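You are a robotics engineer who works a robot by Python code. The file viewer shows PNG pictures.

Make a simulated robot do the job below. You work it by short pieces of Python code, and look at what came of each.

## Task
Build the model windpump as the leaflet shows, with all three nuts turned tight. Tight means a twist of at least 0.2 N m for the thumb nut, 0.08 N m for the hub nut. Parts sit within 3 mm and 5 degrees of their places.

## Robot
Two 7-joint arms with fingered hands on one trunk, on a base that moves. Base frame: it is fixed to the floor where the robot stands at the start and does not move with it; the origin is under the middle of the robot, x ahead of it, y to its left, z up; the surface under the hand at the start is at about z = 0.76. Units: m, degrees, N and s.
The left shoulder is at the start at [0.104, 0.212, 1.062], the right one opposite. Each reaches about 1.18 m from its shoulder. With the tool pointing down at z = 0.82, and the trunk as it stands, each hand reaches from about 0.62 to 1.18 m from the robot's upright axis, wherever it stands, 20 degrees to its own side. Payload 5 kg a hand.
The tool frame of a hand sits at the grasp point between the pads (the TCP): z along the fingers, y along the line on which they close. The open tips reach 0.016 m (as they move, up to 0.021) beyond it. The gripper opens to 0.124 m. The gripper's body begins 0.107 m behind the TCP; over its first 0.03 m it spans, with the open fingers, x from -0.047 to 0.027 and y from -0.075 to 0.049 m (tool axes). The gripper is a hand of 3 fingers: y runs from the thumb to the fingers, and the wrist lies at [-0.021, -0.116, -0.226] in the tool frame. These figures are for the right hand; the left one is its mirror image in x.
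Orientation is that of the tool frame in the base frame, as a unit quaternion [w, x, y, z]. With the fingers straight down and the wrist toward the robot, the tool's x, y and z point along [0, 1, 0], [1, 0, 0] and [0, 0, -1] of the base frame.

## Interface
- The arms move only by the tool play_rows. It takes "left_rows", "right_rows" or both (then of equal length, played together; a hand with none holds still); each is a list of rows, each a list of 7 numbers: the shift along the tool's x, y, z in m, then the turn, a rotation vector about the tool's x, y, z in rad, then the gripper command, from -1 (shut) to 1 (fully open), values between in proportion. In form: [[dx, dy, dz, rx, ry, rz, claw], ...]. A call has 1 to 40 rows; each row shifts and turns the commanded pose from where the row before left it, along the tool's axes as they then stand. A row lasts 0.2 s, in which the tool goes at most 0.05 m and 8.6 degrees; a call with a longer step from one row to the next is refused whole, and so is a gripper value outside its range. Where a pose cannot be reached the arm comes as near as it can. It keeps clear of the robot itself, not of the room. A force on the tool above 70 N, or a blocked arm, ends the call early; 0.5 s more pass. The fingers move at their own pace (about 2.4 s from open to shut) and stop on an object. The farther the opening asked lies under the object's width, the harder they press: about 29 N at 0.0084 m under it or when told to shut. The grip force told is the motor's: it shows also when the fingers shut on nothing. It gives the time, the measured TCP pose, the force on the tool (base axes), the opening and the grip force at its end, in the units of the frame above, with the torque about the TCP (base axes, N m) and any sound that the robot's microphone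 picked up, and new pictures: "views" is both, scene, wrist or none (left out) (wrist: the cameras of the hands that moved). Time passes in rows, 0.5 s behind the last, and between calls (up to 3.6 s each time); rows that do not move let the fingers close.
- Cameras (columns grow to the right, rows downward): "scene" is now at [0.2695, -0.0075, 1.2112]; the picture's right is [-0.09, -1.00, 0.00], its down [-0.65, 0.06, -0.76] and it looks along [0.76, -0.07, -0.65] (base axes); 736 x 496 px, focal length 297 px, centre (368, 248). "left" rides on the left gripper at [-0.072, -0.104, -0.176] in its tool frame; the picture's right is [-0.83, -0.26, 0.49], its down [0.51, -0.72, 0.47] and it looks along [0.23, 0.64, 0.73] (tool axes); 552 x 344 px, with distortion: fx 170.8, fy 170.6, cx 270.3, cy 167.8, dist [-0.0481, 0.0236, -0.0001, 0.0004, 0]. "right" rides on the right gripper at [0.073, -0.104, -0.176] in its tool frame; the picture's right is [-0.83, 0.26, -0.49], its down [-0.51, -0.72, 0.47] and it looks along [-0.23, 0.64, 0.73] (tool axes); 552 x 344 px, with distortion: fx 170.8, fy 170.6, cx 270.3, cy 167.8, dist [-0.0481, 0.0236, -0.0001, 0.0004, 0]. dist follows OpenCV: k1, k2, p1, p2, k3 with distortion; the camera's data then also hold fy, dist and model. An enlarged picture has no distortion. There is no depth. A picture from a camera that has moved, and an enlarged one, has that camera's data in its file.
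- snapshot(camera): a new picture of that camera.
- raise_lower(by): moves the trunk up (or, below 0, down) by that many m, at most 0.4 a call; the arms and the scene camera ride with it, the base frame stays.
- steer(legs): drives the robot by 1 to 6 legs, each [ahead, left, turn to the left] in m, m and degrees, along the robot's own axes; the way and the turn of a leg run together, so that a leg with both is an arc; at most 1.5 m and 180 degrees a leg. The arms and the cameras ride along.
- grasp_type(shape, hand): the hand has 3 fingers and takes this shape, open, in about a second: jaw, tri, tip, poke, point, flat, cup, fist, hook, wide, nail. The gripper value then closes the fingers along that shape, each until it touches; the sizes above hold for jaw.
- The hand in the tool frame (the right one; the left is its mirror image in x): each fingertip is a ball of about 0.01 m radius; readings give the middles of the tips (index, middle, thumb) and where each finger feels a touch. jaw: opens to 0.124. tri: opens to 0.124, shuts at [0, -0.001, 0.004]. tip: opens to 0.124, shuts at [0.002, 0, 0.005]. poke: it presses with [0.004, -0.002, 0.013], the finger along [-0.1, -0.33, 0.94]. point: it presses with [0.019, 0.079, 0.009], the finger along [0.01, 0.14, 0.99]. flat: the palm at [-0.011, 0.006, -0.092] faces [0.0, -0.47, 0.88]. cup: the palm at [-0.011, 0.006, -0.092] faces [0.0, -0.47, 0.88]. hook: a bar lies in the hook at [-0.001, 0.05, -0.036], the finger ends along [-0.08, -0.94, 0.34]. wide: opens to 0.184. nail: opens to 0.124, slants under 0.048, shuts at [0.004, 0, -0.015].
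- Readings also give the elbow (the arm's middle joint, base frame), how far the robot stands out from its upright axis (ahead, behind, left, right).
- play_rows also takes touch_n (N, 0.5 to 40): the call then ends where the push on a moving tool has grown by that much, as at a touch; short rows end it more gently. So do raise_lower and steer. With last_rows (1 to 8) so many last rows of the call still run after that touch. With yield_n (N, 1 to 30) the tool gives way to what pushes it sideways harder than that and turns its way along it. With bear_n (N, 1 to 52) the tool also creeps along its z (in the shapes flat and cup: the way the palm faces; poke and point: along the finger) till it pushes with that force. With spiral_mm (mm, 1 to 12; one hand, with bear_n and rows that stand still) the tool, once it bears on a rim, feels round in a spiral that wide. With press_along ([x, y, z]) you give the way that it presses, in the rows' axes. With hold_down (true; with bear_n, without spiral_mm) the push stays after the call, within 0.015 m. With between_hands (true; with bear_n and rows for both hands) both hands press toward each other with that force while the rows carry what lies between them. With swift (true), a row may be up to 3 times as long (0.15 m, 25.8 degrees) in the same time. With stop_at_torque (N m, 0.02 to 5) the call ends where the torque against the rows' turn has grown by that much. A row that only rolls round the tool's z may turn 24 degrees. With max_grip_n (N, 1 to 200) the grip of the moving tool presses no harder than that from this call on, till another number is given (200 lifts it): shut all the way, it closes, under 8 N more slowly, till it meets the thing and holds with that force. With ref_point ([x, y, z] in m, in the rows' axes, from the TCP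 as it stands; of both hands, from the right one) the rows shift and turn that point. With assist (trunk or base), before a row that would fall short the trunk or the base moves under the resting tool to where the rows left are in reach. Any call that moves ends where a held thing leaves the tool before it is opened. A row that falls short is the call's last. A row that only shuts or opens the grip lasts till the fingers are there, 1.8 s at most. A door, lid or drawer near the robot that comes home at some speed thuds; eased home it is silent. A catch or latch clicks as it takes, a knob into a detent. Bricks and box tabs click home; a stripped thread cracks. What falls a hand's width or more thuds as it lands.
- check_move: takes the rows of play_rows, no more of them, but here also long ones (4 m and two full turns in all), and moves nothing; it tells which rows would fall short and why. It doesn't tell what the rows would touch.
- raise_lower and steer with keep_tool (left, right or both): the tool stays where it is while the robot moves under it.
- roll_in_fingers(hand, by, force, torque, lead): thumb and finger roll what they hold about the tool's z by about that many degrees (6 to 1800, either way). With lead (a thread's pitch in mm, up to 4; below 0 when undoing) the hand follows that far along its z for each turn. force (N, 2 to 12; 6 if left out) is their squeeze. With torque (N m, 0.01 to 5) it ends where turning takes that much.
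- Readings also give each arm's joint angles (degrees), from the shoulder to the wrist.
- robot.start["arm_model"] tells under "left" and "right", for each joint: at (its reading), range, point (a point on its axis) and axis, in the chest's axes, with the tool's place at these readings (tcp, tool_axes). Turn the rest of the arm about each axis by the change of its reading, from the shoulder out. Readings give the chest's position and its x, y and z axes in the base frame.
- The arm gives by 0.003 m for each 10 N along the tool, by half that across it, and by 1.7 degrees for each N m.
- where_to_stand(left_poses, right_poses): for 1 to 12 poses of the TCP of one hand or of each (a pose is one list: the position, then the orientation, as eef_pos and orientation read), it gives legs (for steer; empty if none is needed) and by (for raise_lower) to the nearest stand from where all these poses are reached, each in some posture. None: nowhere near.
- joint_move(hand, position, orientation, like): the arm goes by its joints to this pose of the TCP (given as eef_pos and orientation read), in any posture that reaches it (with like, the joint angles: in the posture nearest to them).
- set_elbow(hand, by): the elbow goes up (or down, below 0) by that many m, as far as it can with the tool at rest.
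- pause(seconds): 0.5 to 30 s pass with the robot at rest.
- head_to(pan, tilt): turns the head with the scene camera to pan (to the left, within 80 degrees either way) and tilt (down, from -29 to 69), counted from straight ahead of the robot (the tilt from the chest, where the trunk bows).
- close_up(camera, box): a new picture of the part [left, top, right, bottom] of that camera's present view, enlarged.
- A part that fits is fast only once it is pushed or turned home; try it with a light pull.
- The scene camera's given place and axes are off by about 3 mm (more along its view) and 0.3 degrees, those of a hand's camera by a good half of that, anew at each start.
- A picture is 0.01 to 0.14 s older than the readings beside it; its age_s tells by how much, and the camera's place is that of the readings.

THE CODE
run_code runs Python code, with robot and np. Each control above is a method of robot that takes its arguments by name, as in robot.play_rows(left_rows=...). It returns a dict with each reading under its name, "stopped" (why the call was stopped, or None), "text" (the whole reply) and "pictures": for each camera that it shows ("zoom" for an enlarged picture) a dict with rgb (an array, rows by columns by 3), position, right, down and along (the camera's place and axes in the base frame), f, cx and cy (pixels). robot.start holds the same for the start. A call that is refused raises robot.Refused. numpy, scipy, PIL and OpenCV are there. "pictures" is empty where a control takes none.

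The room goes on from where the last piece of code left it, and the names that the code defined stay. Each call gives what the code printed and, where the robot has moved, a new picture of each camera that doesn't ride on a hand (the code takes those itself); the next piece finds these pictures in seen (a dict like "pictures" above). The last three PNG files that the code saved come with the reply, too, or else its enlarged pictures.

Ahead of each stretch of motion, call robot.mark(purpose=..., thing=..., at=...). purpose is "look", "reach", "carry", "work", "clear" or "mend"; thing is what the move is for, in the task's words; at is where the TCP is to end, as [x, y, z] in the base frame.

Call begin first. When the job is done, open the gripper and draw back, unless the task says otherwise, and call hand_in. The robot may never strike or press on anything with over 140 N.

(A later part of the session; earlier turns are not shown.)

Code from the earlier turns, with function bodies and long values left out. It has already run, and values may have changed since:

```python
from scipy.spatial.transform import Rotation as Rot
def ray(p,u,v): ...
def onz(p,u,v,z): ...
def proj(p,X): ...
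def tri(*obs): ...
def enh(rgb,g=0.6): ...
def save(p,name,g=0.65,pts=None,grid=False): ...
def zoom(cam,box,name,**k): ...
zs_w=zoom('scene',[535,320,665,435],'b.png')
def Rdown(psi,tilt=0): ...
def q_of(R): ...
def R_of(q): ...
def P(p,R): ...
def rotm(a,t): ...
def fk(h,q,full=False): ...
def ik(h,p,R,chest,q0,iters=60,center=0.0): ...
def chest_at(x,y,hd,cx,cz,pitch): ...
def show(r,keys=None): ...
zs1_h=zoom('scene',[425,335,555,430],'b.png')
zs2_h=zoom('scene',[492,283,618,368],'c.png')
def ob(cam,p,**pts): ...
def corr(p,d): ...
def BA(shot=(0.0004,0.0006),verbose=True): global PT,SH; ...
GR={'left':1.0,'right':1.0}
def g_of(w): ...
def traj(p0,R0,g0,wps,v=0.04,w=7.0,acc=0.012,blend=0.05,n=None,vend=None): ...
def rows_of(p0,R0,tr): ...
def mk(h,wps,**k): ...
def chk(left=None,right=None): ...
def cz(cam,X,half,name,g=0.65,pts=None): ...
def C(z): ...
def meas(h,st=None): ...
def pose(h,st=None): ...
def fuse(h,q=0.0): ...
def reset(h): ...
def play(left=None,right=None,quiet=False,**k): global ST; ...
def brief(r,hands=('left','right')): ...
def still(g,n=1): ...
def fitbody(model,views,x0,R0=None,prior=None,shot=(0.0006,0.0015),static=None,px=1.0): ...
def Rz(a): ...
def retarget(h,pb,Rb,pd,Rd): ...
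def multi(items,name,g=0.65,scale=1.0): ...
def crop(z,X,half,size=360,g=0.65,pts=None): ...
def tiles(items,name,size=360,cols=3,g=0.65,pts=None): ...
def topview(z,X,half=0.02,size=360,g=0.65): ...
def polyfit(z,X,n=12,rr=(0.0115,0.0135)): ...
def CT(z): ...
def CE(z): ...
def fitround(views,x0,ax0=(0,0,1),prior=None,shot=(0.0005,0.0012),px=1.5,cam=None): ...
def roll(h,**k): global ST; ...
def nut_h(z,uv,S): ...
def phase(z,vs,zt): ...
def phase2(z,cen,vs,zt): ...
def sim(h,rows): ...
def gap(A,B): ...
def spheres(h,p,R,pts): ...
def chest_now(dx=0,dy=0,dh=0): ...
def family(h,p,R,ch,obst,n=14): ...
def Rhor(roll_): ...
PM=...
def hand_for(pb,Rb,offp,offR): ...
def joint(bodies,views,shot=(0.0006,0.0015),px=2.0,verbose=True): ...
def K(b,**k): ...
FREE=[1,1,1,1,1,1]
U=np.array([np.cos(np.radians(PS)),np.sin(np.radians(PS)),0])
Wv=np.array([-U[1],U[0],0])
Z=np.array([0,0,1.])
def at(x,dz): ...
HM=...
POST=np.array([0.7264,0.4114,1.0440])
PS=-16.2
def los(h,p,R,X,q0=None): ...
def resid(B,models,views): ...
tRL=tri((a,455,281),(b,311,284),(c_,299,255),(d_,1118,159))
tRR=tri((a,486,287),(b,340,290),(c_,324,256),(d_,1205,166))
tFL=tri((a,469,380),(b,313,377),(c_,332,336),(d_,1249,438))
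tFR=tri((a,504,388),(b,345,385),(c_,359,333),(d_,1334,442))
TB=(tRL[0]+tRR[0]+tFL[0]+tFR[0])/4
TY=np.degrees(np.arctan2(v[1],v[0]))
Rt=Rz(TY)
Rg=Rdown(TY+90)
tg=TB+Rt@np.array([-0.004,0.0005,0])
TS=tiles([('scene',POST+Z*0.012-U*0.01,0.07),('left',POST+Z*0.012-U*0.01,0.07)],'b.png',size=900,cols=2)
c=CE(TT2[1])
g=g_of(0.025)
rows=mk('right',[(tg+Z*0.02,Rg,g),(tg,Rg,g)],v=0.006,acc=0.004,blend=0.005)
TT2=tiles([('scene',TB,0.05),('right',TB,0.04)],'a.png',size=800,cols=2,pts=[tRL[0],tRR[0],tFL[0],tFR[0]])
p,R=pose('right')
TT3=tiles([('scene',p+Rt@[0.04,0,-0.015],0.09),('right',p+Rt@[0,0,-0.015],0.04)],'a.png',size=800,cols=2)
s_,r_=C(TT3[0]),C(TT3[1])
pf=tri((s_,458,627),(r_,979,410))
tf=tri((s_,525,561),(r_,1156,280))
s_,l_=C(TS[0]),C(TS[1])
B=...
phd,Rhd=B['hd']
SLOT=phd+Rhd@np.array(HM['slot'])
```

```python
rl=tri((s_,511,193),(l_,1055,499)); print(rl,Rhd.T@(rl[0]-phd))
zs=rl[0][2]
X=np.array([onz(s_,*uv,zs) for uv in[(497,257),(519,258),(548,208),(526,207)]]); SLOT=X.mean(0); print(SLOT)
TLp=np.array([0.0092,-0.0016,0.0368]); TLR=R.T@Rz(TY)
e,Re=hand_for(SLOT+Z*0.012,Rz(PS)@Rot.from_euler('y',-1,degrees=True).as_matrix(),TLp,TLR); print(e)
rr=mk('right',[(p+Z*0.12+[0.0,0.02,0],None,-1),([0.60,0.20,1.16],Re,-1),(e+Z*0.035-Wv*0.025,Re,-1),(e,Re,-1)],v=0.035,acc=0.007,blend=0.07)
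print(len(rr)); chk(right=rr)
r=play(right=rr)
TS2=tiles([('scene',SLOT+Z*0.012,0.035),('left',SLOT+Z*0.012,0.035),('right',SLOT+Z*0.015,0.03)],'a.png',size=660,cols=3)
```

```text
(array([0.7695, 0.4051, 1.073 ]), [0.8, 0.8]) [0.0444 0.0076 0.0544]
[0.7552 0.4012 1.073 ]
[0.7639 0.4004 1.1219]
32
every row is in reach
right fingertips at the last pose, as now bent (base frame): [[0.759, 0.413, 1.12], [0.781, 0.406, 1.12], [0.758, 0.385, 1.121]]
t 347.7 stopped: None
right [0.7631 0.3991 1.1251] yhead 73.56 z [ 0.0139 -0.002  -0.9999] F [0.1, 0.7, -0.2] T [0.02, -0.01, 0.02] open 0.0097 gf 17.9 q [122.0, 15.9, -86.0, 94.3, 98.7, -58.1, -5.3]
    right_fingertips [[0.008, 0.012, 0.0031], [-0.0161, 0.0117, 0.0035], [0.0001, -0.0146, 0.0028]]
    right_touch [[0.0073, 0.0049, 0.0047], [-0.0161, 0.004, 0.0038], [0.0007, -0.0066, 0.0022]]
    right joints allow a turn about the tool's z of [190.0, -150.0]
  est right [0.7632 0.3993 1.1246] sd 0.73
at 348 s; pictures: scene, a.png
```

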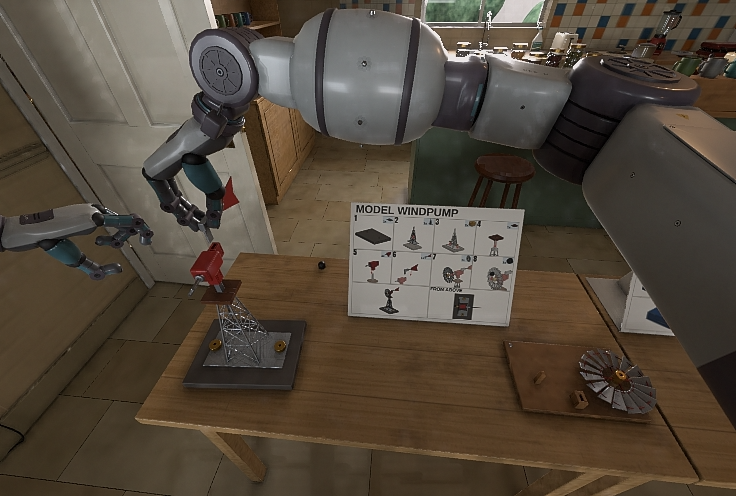

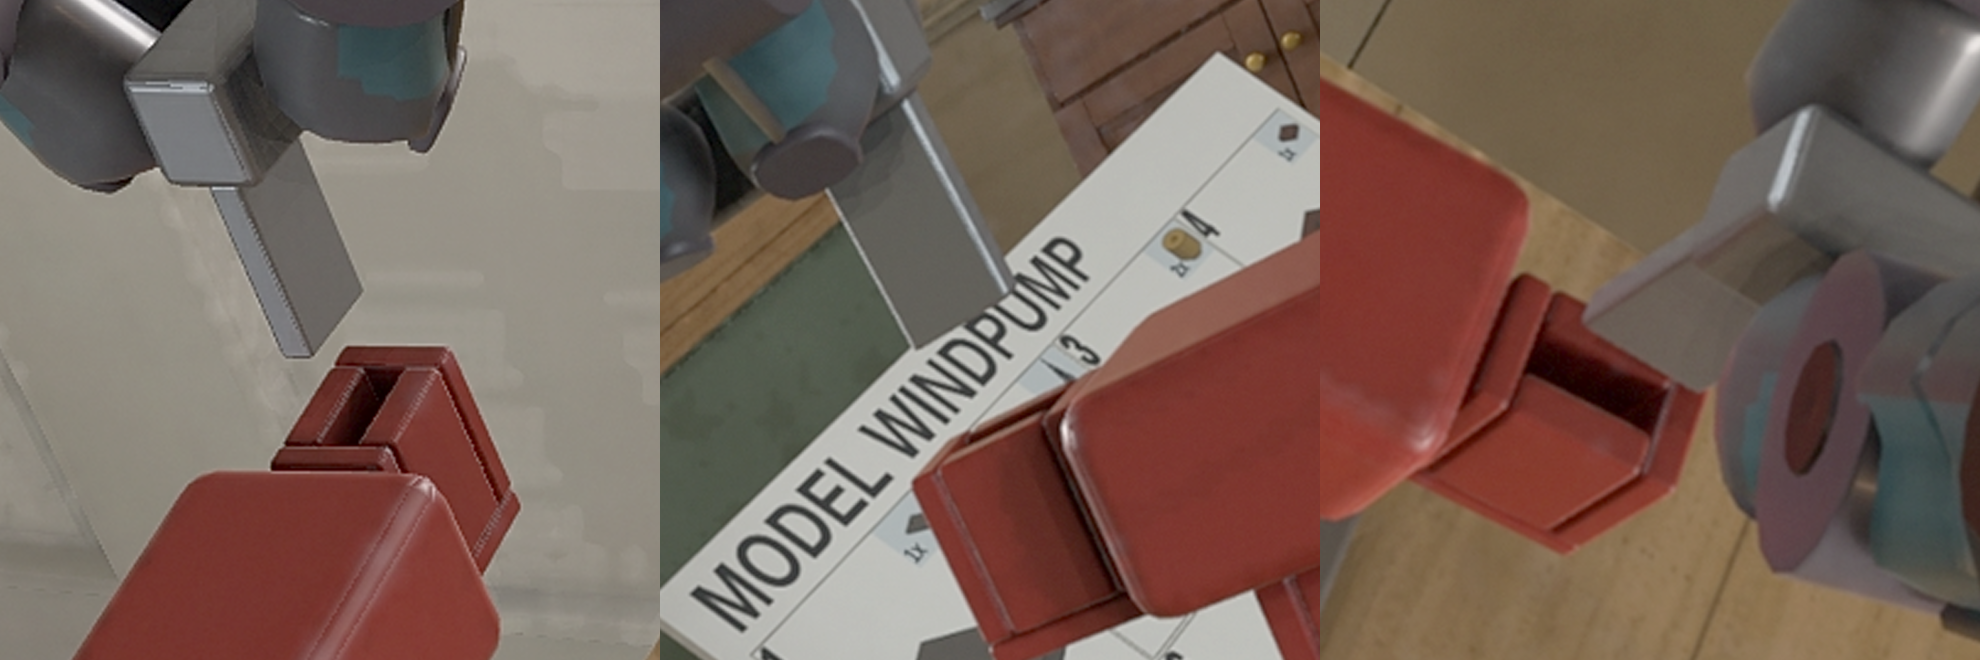

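```python
s_,l_,r_=[C(t) for t in TS2]; Rw=Rz(PS)
for n,o in dict(pFR=[(s_,312,356),(r_,1583,320)],pFL=[(s_,283,356),(l_,1008,296),(r_,1592,296)],pRR=[(s_,363,292),(r_,1699,391)],iFR=[(s_,358,446),(r_,1524,372)],iRR=[(s_,402,368),(r_,1654,437)],oRL=[(s_,345,347),(l_,913,483)],oFL=[(s_,272,466),(r_,1521,272)],oRR=[(s_,446,348),(r_,1672,480)]).items():
    X=tri(*o); print(n,(Rw.T@(X[0]-SLOT)*1000).round(1),X[1])
def fit_ts(pl,pw,il,iw,ol,ow,verbose=False):
    PG=dict(FL=(-pl,pw,0),FR=(-pl,-pw,0),RR=(pl,-pw,0),RL=(pl,pw,0),eFL=[(-pl,pw,0),(-pl,pw,0.02)],eRR=[(pl,-pw,0),(pl,-pw,0.02)],eRL=[(pl,pw,0),(pl,pw,0.02)])
    SM=dict(iFL=(-il,iw,0),iFR=(-il,-iw,0),iRR=(il,-iw,0),iRL=(il,iw,0),oRL=(ol,ow,0),oRR=(ol,-ow,0),oFL=(-ol,ow,0),oFR=(-ol,-ow,0),jR=(il,ow,0),jF=(-il,ow,0),eRL=[(ol,ow,0),(ol,ow,-0.02)],eRR=[(ol,-ow,0),(ol,-ow,-0.02)])
    views=[(TS2[0],{**K('pg',FL=(283,356),FR=(312,356),RR=(363,292),eFL=(211,189),eRR=(300,138)),**K('sl',iFL=(319,446),iFR=(358,446),iRR=(402,368),iRL=(364,368),oRL=(345,347),oRR=(446,348),oFL=(272,466),oFR=(388,467),eRR=(513,490))}),
     (TS2[1],{**K('pg',RL=(916,348),FL=(1008,296),eRL=(827,190),eFL=(901,103)),**K('sl',oRL=(913,483),eRL=(995,655),jR=(932,470),jF=(1046,415))}),
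     (TS2[2],{**K('pg',FR=(1583,320),FL=(1592,296),RR=(1699,391)),**K('sl',iFR=(1524,372),iRR=(1654,437),oFL=(1521,272))})]
    B=joint({'pg':(PG,SLOT+Z*0.013,Rz(PS),FREE),'sl':(SM,SLOT,Rhd,[1,1,1,0.02,0.02,0.02])},views,px=2.5)
    print('rel',B['sl'][1].T@(B['pg'][0]-B['sl'][0])*1000,'world',Rw.T@(B['pg'][0]-B['sl'][0])*1000,Rot.from_matrix(B['sl'][1].T@B['pg'][1]).as_euler('ZYX',degrees=True))
    return B,PG,SM
B,PG,SM=fit_ts(0.007,0.0015,0.0075,0.002,0.0113,0.006)
B_,_,_=fit_ts(0.0065,0.0015,0.0075,0.0021,0.011,0.006)
```

```text
pFR [-5.9 -0.9 12.8] [0.3, 0.3]
pFL [-5.9  1.9 13.9] [1.1, 1.4, 1.0]
pRR [ 7.6 -1.2 11.9] [0.4, 0.4]
iFR [-5.4 -1.4 -1.9] [0.4, 0.4]
iRR [ 9.4 -1.1 -1.8] [0.7, 0.7]
oRL [12.7  7.9  0.1] [1.1, 1.1]
oFL [-9.4  7.5 -1.9] [0.3, 0.3]
oRR [12.6 -4.9 -1.1] [0.2, 0.2]
rms 3.33 max 13.3
pg [0.7562 0.4006 1.0869] [-18.48   3.01  -1.56] sd [0.61 0.64 0.69 0.65 0.66 1.  ]
sl [0.7573 0.4009 1.0729] [-15.1   -1.01   0.23] sd [0.6  0.64 0.69 0.72 0.5  0.64]
rel sd mm [0.1915 0.1842 0.2266]
rel [-0.7798 -0.5071 13.9691] world [-1.0142 -0.5833 13.9511] [-3.4042  3.9974 -1.8511]
rms 3.07 max 12.0
pg [0.7558 0.4007 1.0871] [-18.66   2.56  -1.48] sd [0.61 0.64 0.68 0.68 0.59 1.  ]
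sl [0.757  0.401  1.0732] [-15.08  -1.47   0.12] sd [0.61 0.64 0.69 0.73 0.5  0.63]
rel sd mm [0.1831 0.1768 0.2094]
rel [-0.7428 -0.5615 13.9478] world [-1.0889 -0.6126 13.9229] [-3.5956  4.0254 -1.6945]
at 348 s; pictures: none, as the robot has not moved
```

```python
p,R=pose('right')
X=p+U*0.07
TV=tiles([('scene',X,0.085),('left',X,0.085)],'a.png',size=800,cols=2)
```

```text
at 348 s; pictures: a.png
```

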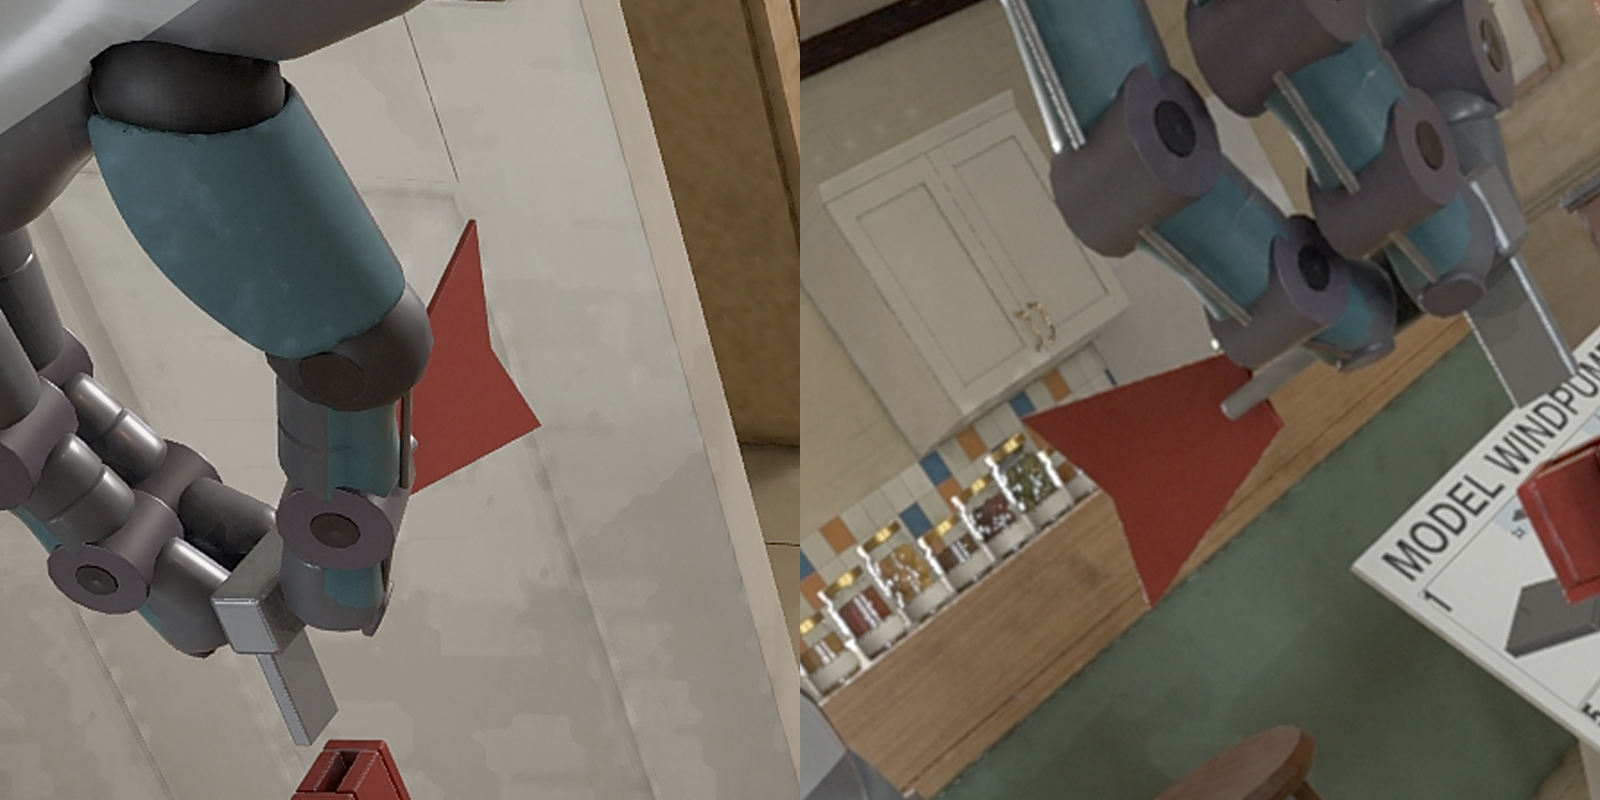

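```python
s_,l_=C(TV[0]),C(TV[1])
vt=tri((s_,473,220),(l_,1023,418)); vn=tri((s_,491,347),(l_,1111,497)); vb=tri((s_,540,425),(l_,1149,608)); print(vt,vn,vb)
pg=B['pg'][0]
for v in(vt,vn,vb): print((Rw.T@(v[0]-pg)*1000).round(1))
up=vt[0]-vb[0]; up/=np.linalg.norm(up); print('up',Rw.T@up,np.degrees(np.arcsin(Rw.T@up))[:2])
m=(vt[0]+vb[0])/2-pg; m-=up*(m@up); print('yaw',np.degrees(np.arctan2(m[1],m[0])))
u0=PT['vt']-PT['vb']; print('in holder up',Rz(TY).T@u0/np.linalg.norm(u0))
```

```text
(array([0.8819, 0.3618, 1.1455]), [0.9, 0.9]) (array([0.8705, 0.3649, 1.1163]), [1.5, 1.5]) (array([0.8804, 0.3614, 1.0864]), [1.5, 1.5])
[131.5  -2.2  58.6]
[119.7  -2.4  29.5]
[130.2  -3.   -0.5]
up [0.0222 0.013  0.9997] [1.2695 0.7455]
yaw -17.52037638555835
in holder up [ 0.0338 -0.0034  0.9994]
at 348 s; pictures: none, as the robot has not moved
```

```python
D=Rot.from_rotvec(np.radians(1.2)*Z).as_matrix()@Rot.from_rotvec(np.radians(-2.0)*Wv).as_matrix()@Rot.from_rotvec(np.radians(0.7)*U).as_matrix()
p,R=pose('right'); pgE=p+R@TLp
tp,tR=retarget('right',pgE,np.eye(3),pgE+U*0.00105+Wv*0.0006-Z*0.011,D)
r=play(right=mk('right',[(tp+Z*0.004,tR,-1),(tp,tR,-1)],v=0.003,w=1.0,acc=0.002,blend=0.002))
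TS3=tiles([('scene',SLOT+Z*0.005,0.022),('left',SLOT+Z*0.005,0.022),('right',SLOT+Z*0.005,0.02)],'a.png',size=660,cols=3)
```

```text
t 349.2 stopped: None
right [0.7628 0.4001 1.1124] yhead 74.73 z [ 0.0501 -0.0027 -0.9987] F [0.4, -0.6, -0.9] T [0.03, 0.04, 0.03] open 0.0097 gf 18.2 q [121.2, 16.3, -87.1, 95.4, 96.7, -56.2, -6.2]
    right_fingertips [[0.008, 0.012, 0.0031], [-0.0161, 0.0117, 0.0035], [0.0001, -0.0146, 0.0028]]
    right_touch [[0.0082, 0.005, 0.0035], [-0.0161, 0.0053, 0.0045], [-0.0003, -0.0073, 0.0031]]
    right joints allow a turn about the tool's z of [180.0, -160.0]
  est right [0.7629 0.3999 1.1132] sd 0.55
at 349 s; pictures: scene, a.png
```

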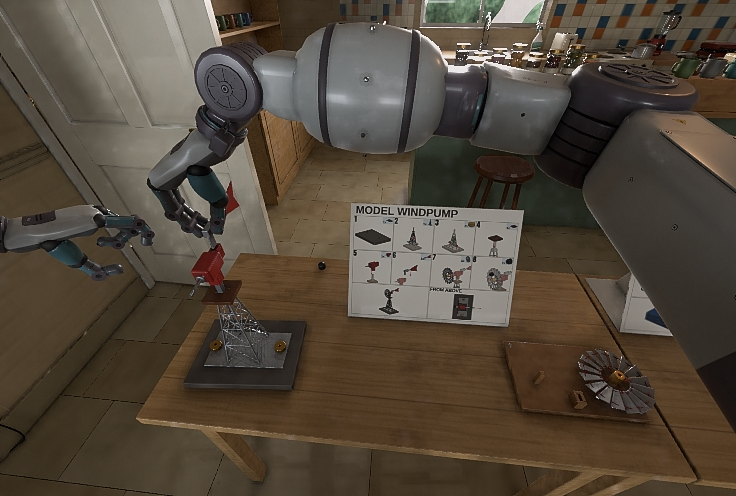

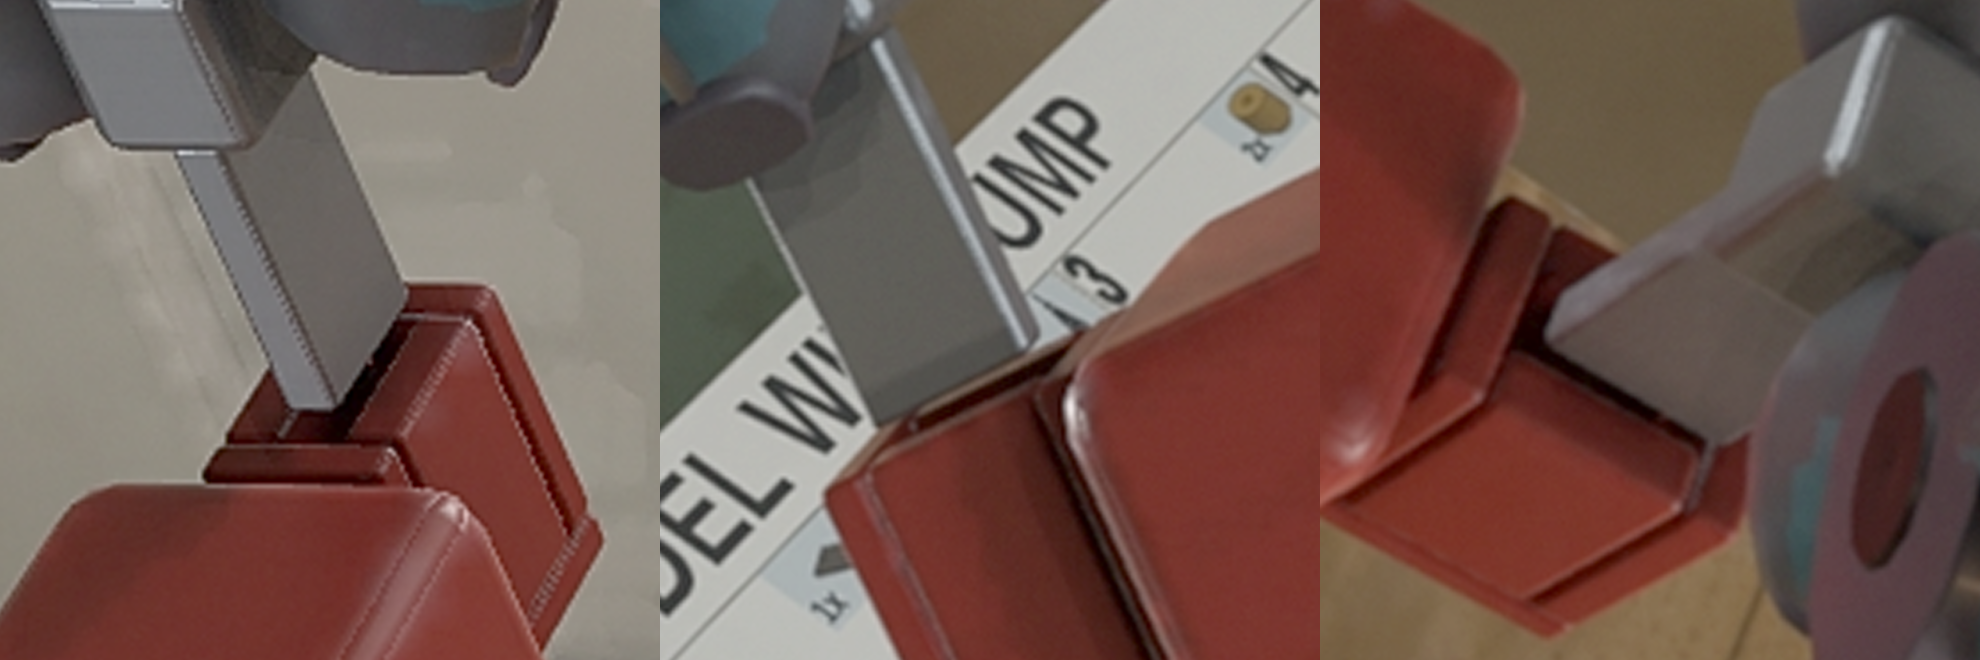

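```python
pl,pw,il,iw,ol,ow=0.0068,0.0015,0.0075,0.002,0.0112,0.006
PG=dict(FL=(-pl,pw,0),FR=(-pl,-pw,0),RR=(pl,-pw,0),RL=(pl,pw,0),eFL=[(-pl,pw,0),(-pl,pw,0.02)],eRR=[(pl,-pw,0),(pl,-pw,0.02)],eRL=[(pl,pw,0),(pl,pw,0.02)])
SM=dict(iFL=(-il,iw,0),iFR=(-il,-iw,0),iRR=(il,-iw,0),iRL=(il,iw,0),oRL=(ol,ow,0),oRR=(ol,-ow,0),oFL=(-ol,ow,0),oFR=(-ol,-ow,0),jR=(il,ow,0),jF=(-il,ow,0),eRL=[(ol,ow,0),(ol,ow,-0.02)],eRR=[(ol,-ow,0),(ol,-ow,-0.02)])
views=[(TS3[0],{**K('pg',FL=(290,407),FR=(336,408),RR=(408,296),eFL=(175,152),eRR=(314,72)),**K('sl',iFL=(279,442),iFR=(345,442),iRR=(409,317),oRR=(487,286),oFL=(205,474))}),
 (TS3[1],{**K('pg',RL=(878,427),FL=(1024,350),eRL=(748,181),eFL=(876,42)),**K('sl',oRL=(827,493),jR=(858,474),jF=(1030,392),eRL=(893,655))}),
 (TS3[2],{**K('pg',FR=(1547,338),FL=(1562,296),RR=(1720,446)),**K('sl',iFR=(1512,350),iRR=(1703,445),oFL=(1508,196))})]
B=joint({'pg':(PG,SLOT+Z*0.003,Rz(PS),[1,1,1,0.02,0.02,0.02]),'sl':(SM,SLOT,Rhd,[1,1,1,0.015,0.015,0.01])},views,px=4)
print('world',Rw.T@(B['pg'][0]-B['sl'][0])*1000,Rot.from_matrix(B['sl'][1].T@B['pg'][1]).as_euler('ZYX',degrees=True))
```

```text
rms 3.58 max 12.6
pg [0.7577 0.4003 1.0747] [-17.1    0.5   -0.45] sd [0.66 0.64 0.68 0.57 0.52 0.76]
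sl [0.7572 0.4011 1.0726] [-16.23  -1.32   1.41] sd [0.66 0.64 0.68 0.85 0.6  0.48]
rel sd mm [0.1771 0.1757 0.2076]
world [ 0.7611 -0.635   2.0699] [-0.9135  1.7967 -1.8812]
at 349 s; pictures: none, as the robot has not moved
```

```python
p,R=pose('right'); d=-U*0.00075+Wv*0.0006; R2=R
zs_=[0.0,0.0005,0.0015,0.0025,0.0035,0.005,0.007,0.010,0.013,0.016,0.019,0.021,0.023,0.025,0.027]
r=play(right=rows_of(p,R,[(p+d-Z*z,R2,-1) for z in zs_]),touch_n=3); print(p-pose('right')[0])
TS3=tiles([('scene',SLOT+Z*0.005,0.03),('left',SLOT+Z*0.005,0.03),('right',SLOT+Z*0.005,0.025)],'a.png',size=660,cols=3)
```

```text
t 352.6 stopped: None
right [0.763  0.401  1.0875] yhead 74.73 z [ 0.0501 -0.0027 -0.9987] F [1.3, -0.9, -0.3] T [0.0, 0.03, 0.01] open 0.0097 gf 17.7 q [119.4, 16.2, -87.9, 95.9, 94.6, -55.0, -5.9]
    right_fingertips [[0.008, 0.012, 0.0031], [-0.0161, 0.0117, 0.0035], [0.0001, -0.0146, 0.0028]]
    right_touch [[0.0084, 0.0053, 0.0037], [-0.0153, 0.0047, 0.0045], [-0.0006, -0.0071, 0.0031]]
    right joints allow a turn about the tool's z of [180.0, -160.0]
  est right [0.7626 0.4008 1.0867] sd 0.48
[ 0.0003 -0.0009  0.0265]
at 353 s; pictures: scene, a.png
```

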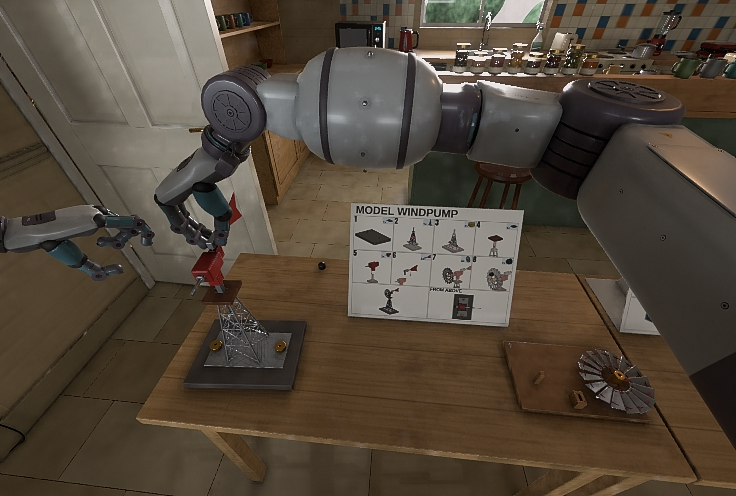

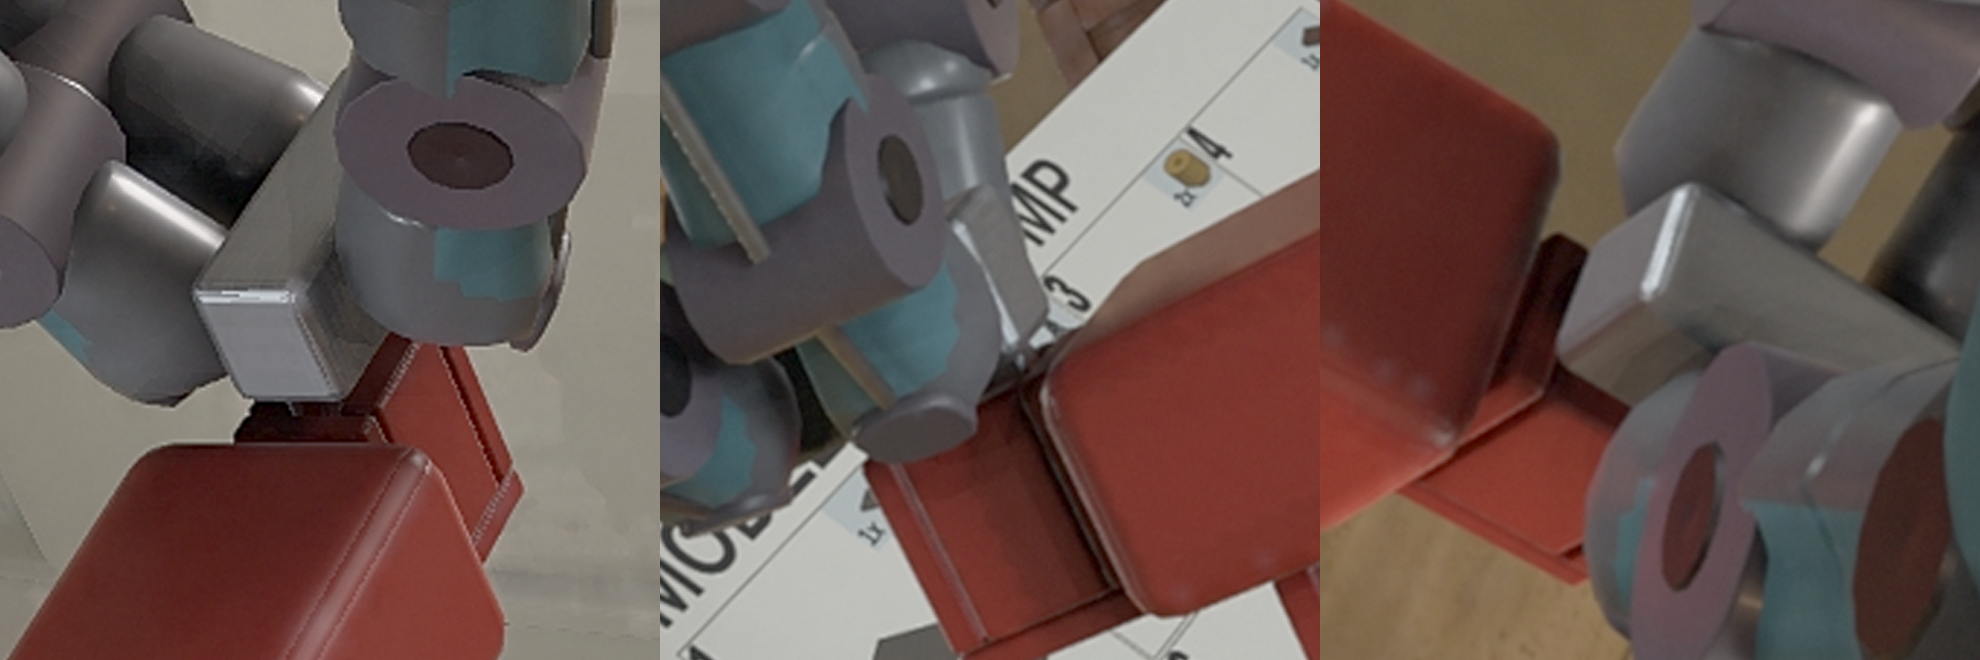

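```python
robot.mark(purpose='work',thing='tail',at=[0.763,0.401,1.085])
r=play(right=still(-1,5),bear_n=5)
TS3=tiles([('scene',SLOT+Z*0.005,0.03),('left',SLOT+Z*0.005,0.03)],'a.png',size=660,cols=2)
TWh=tiles([('scene',PT['hub']-Z*0.015,0.085),('scene',PT['hub']-Z*0.015,0.032)],'b.png',size=800,cols=2,pts=[PT['hub']])
```

```text
t 353.9 stopped: None
right [0.7637 0.4021 1.0865] yhead 74.62 z [ 0.0523 -0.001  -0.9986] F [1.7, 0.2, 4.6] T [-0.04, 0.04, -0.02] open 0.0098 gf 18.1 q [119.2, 16.3, -87.9, 95.9, 94.4, -54.9, -5.9]
    right_mean force [1.42, -0.48, 3.58]
    right_fingertips [[0.008, 0.012, 0.0031], [-0.0161, 0.0117, 0.0035], [0.0001, -0.0146, 0.0028]]
    right_touch [[0.0078, 0.0045, 0.0043], [-0.0157, 0.0054, 0.004], [-0.0003, -0.0072, 0.0032]]
    right joints allow a turn about the tool's z of [180.0, -160.0]
  est right [0.7637 0.4021 1.0865] sd 0.8
at 354 s; pictures: scene, a.png, b.png
```

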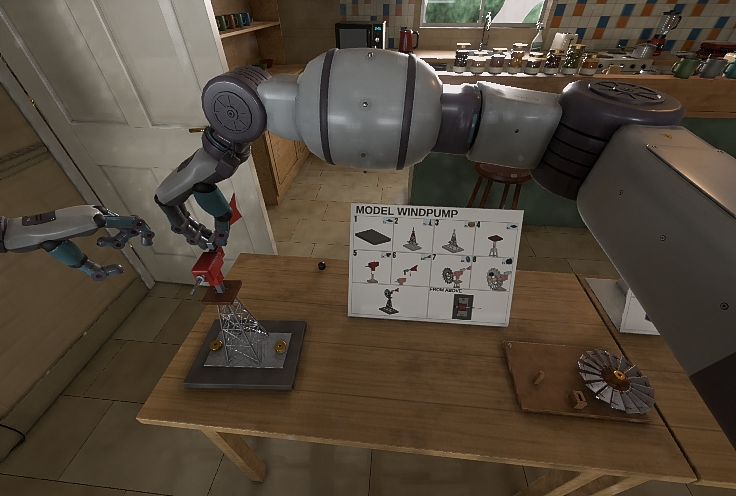

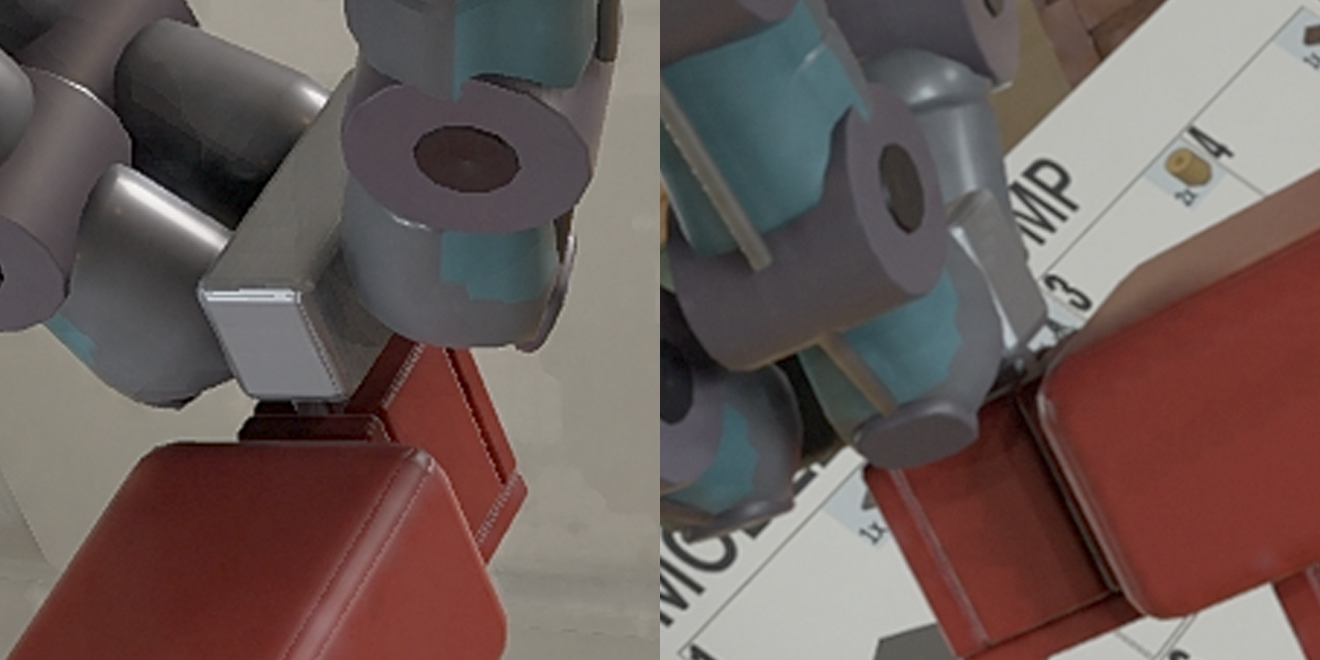

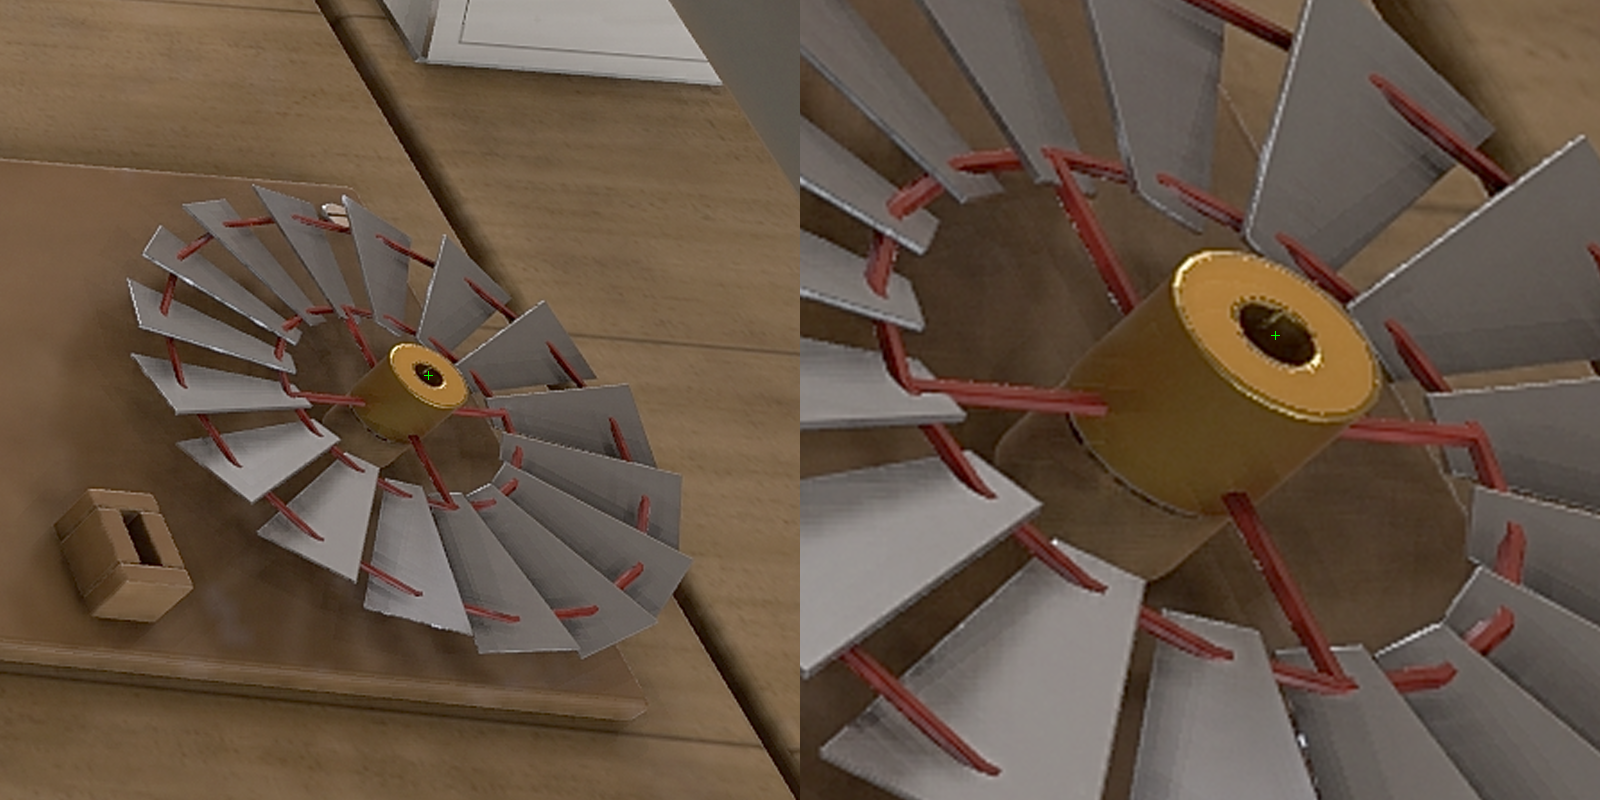

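```python
c=C(TWh[1]); hub=tri((c,1277,334),(C(zs_w),374,208),(C(zs1_h),577,306),(C(zs2_h),528,237)); print(hub); HUB=hub[0]
print('hub r',[round(np.linalg.norm(onz(c,*uv,HUB[2])-HUB),4) for uv in[(1172,290),(1215,250),(1382,385),(1340,421)]],'bore',[round(np.linalg.norm(onz(c,*uv,HUB[2])-HUB),4) for uv in[(1240,318),(1315,352)]])
for z in(0.794,0.796,0.798):
    X=np.array([onz(c,*uv,z) for uv in[(910,385),(1335,682),(1478,432),(1055,157)]]); print(z,X.mean(0)-HUB,[round(np.degrees(np.arctan2(*(x-X.mean(0))[1::-1])),0) for x in X],np.linalg.norm(X-X.mean(0),axis=1))
for z in(0.788,0.790,0.792): print(z,[round(np.linalg.norm((onz(c,*uv,z)-HUB)[:2]),4) for uv in[(1075,430),(1130,485),(1190,515)]])
```

```text
(array([ 0.4431, -0.3527,  0.8144]), [0.2, 0.2, 0.4, 0.3])
hub r [np.float64(0.0096), np.float64(0.0096), np.float64(0.0097), np.float64(0.0096)] bore [np.float64(0.0033), np.float64(0.0036)]
0.794 [ 0.0008 -0.0032 -0.0204] [np.float64(70.0), np.float64(159.0), np.float64(-110.0), np.float64(-20.0)] [0.0299 0.0299 0.0303 0.0297]
0.796 [ 0.0003 -0.0013 -0.0184] [np.float64(70.0), np.float64(159.0), np.float64(-110.0), np.float64(-20.0)] [0.0298 0.0298 0.0302 0.0296]
0.798 [-0.0002  0.0006 -0.0164] [np.float64(70.0), np.float64(159.0), np.float64(-110.0), np.float64(-20.0)] [0.0297 0.0298 0.0301 0.0295]
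0.788 [np.float64(0.0069), np.float64(0.0059), np.float64(0.0075)]
0.79 [np.float64(0.0083), np.float64(0.0078), np.float64(0.0085)]
0.792 [np.float64(0.0099), np.float64(0.0097), np.float64(0.0098)]
at 354 s; pictures: none, as the robot has not moved
```

```python
robot.mark(purpose='clear',thing='tail',at=[0.76,0.40,1.14])
g=g_of(0.036)
r=play(right=still(g,1),quiet=True)
p,R=pose('right'); Rg=Rdown(25)
robot.mark(purpose='reach',thing='wheel',at=[0.443,-0.353,0.814])
rr=mk('right',[(p+Z*0.065,None,g),([0.62,0.20,1.14],Rdown(62),g),(HUB+Z*0.15+[0.005,0.02,0],Rg,g),(HUB+Z*0.06,Rg,g)],v=0.038,acc=0.007,blend=0.05)
print(len(rr)); chk(right=rr)
r=play(right=rr)
ST=robot.grasp_type(shape='tri',hand='right'); GR['right']=1.0; fuse('right'); brief(ST,['right'])
TM_=tiles([('scene',POST+Z*0.02+U*0.04,0.13),('left',POST+Z*0.02+U*0.03,0.11)],'a.png',size=800,cols=2)
TW2=tiles([('right',HUB,0.045)],'b.png',size=700,cols=1,pts=[HUB])
```

```text
33
every row is in reach
right fingertips at the last pose, as now bent (base frame): [[0.464, -0.336, 0.867], [0.474, -0.357, 0.866], [0.417, -0.367, 0.868]]
t 362.7 stopped: None
right [ 0.4423 -0.3547  0.8723] yhead 25.16 z [ 0.  0. -1.] F [0.4, 0.1, 0.9] T [0.01, 0.03, 0.03] open 0.0385 gf 0.0 q [109.4, 106.4, -105.2, 114.7, 107.3, -38.2, -40.8]
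    right_fingertips [[0.0083, 0.0268, 0.0043], [-0.0159, 0.028, 0.0051], [0.0003, -0.029, 0.0027]]
    right joints allow a turn about the tool's z of [170.0, -160.0]
  est right [ 0.4424 -0.3544  0.8726] sd 0.74
t 363.6 stopped: None
right [ 0.4425 -0.3547  0.8726] yhead 25.16 z [ 0.  0. -1.] F [0.4, 0.8, -0.4] T [0.03, -0.01, 0.0] open 0.1169 gf 0.1 q [109.5, 106.4, -105.2, 114.7, 107.2, -38.1, -40.8]
    right_fingertips [[0.0119, 0.0686, 0.0052], [-0.0126, 0.0693, 0.005], [-0.0001, -0.0708, 0.0031]]
at 364 s; pictures: scene, a.png, b.png
```

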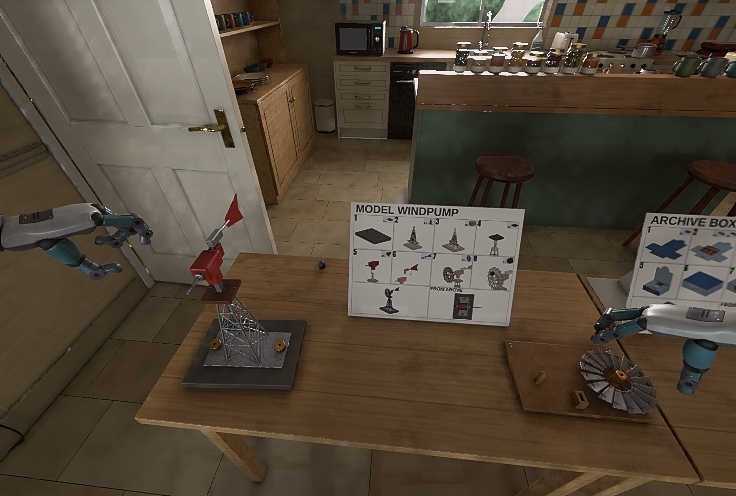

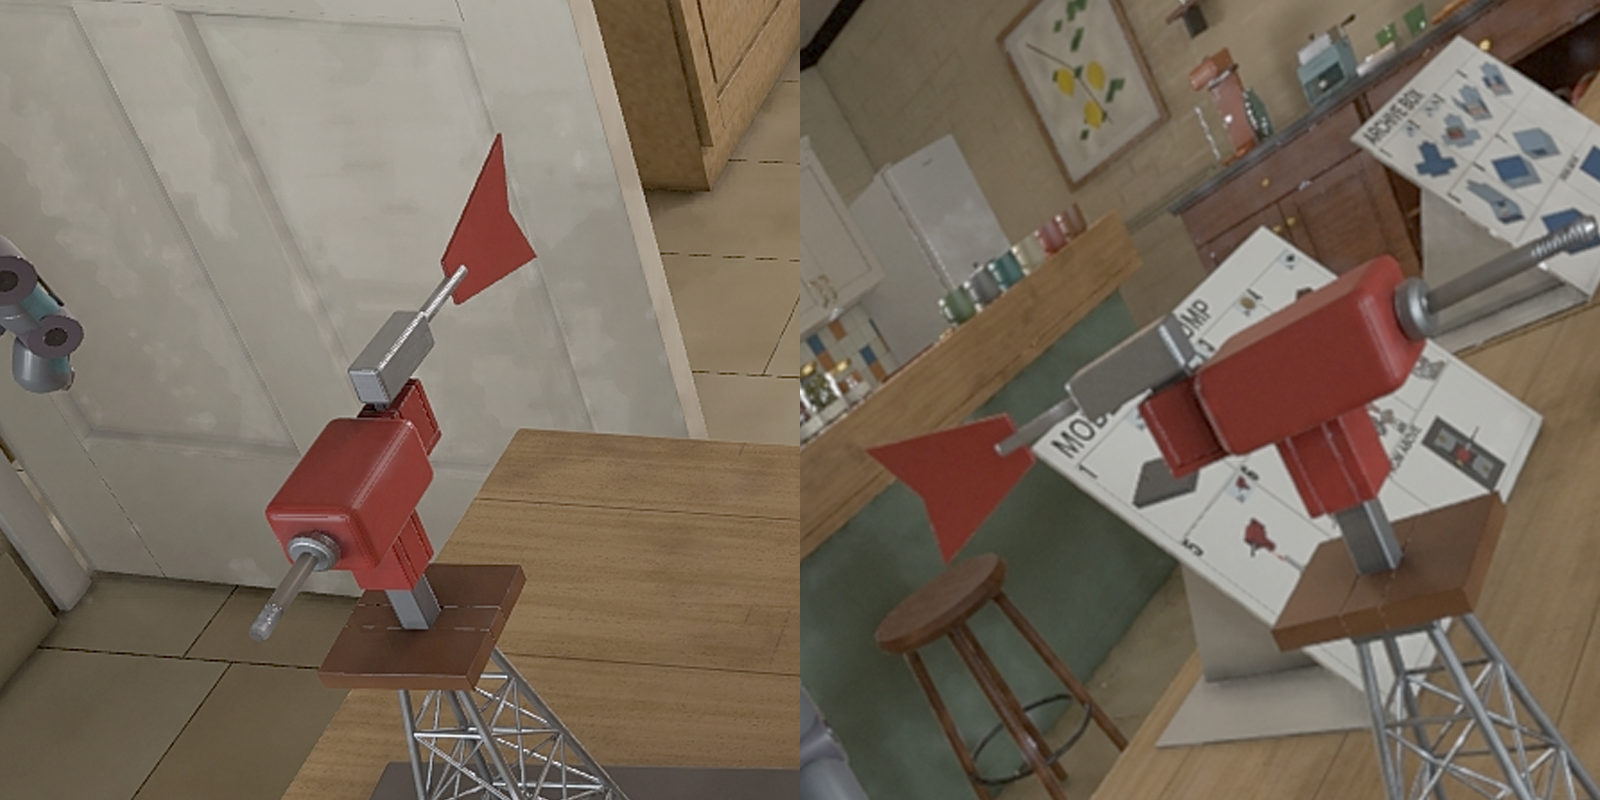

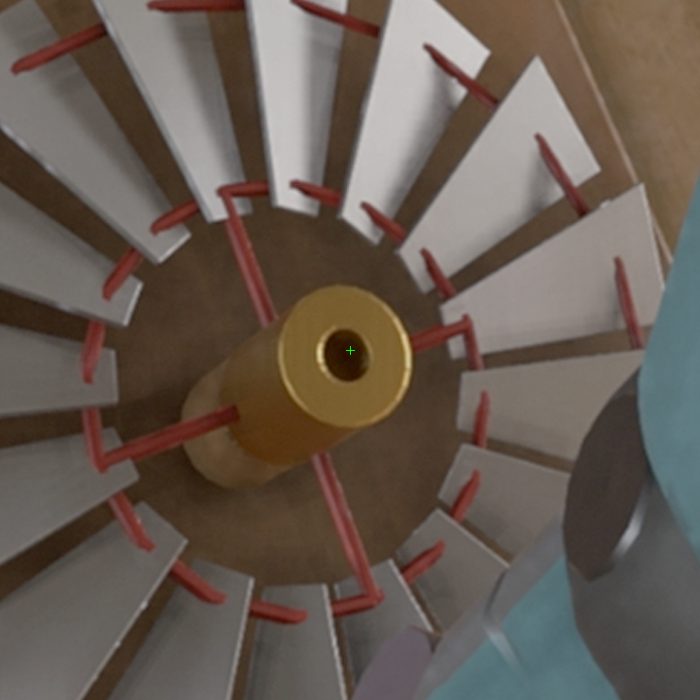

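```python
hc=onz(CE(TW2[0]),345,355,HUB[2]); print(hc,HUB,onz(C(TW2[0]),345,355,HUB[2]))
HB=(hc+HUB)/2
Rg=Rdown(25,2.0); tp=HB+Z*(-0.0045)-Rg@np.array([0,0.002,0.004])
g=g_of(0.022)
rows=mk('right',[(tp+Z*0.03,Rg,g)],v=0.005,acc=0.003,n=9)
for row in rows: row[6]=g
r=play(right=rows)
rows=mk('right',[(tp+Z*0.0018,Rg,g)],v=0.005,acc=0.003)
r=play(right=rows,touch_n=2.5); print(tp)
TW2=tiles([('scene',HUB,0.04),('right',HUB,0.04)],'b.png',size=800,cols=2,pts=[HUB])
```

```text
[ 0.4399 -0.3511  0.8144] [ 0.4431 -0.3527  0.8144] [ 0.442  -0.3528  0.8144]
t 366.0 stopped: None
right [ 0.4397 -0.3522  0.8422] yhead 24.49 z [ 0.0275  0.0132 -0.9995] F [-0.2, 0.0, 0.2] T [-0.04, -0.04, 0.01] open 0.0228 gf 0.8 q [108.4, 105.7, -109.0, 113.8, 109.6, -32.5, -44.6]
    right_fingertips [[0.0118, 0.0204, 0.0047], [-0.0121, 0.0199, 0.0055], [0.0002, -0.0219, 0.0037]]
    right joints allow a turn about the tool's z of [10.0, -160.0]
  est right [ 0.4396 -0.3526  0.8433] sd 0.48
t 367.9 stopped: None
right [ 0.4409 -0.3513  0.8146] yhead 25.0 z [ 0.0324  0.0173 -0.9993] F [0.2, 0.1, -0.4] T [-0.03, -0.03, 0.02] open 0.0219 gf 0.0 q [107.8, 103.9, -112.0, 112.0, 112.3, -29.1, -48.5]
    right_fingertips [[0.0121, 0.0198, 0.0053], [-0.0117, 0.021, 0.0053], [0.0002, -0.0219, 0.0037]]
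    right joints allow a turn about the tool's z of [10.0, -160.0]
  est right [ 0.44   -0.3524  0.8153] sd 0.45
[ 0.4395 -0.3528  0.8139]
at 368 s; pictures: scene, b.png
```

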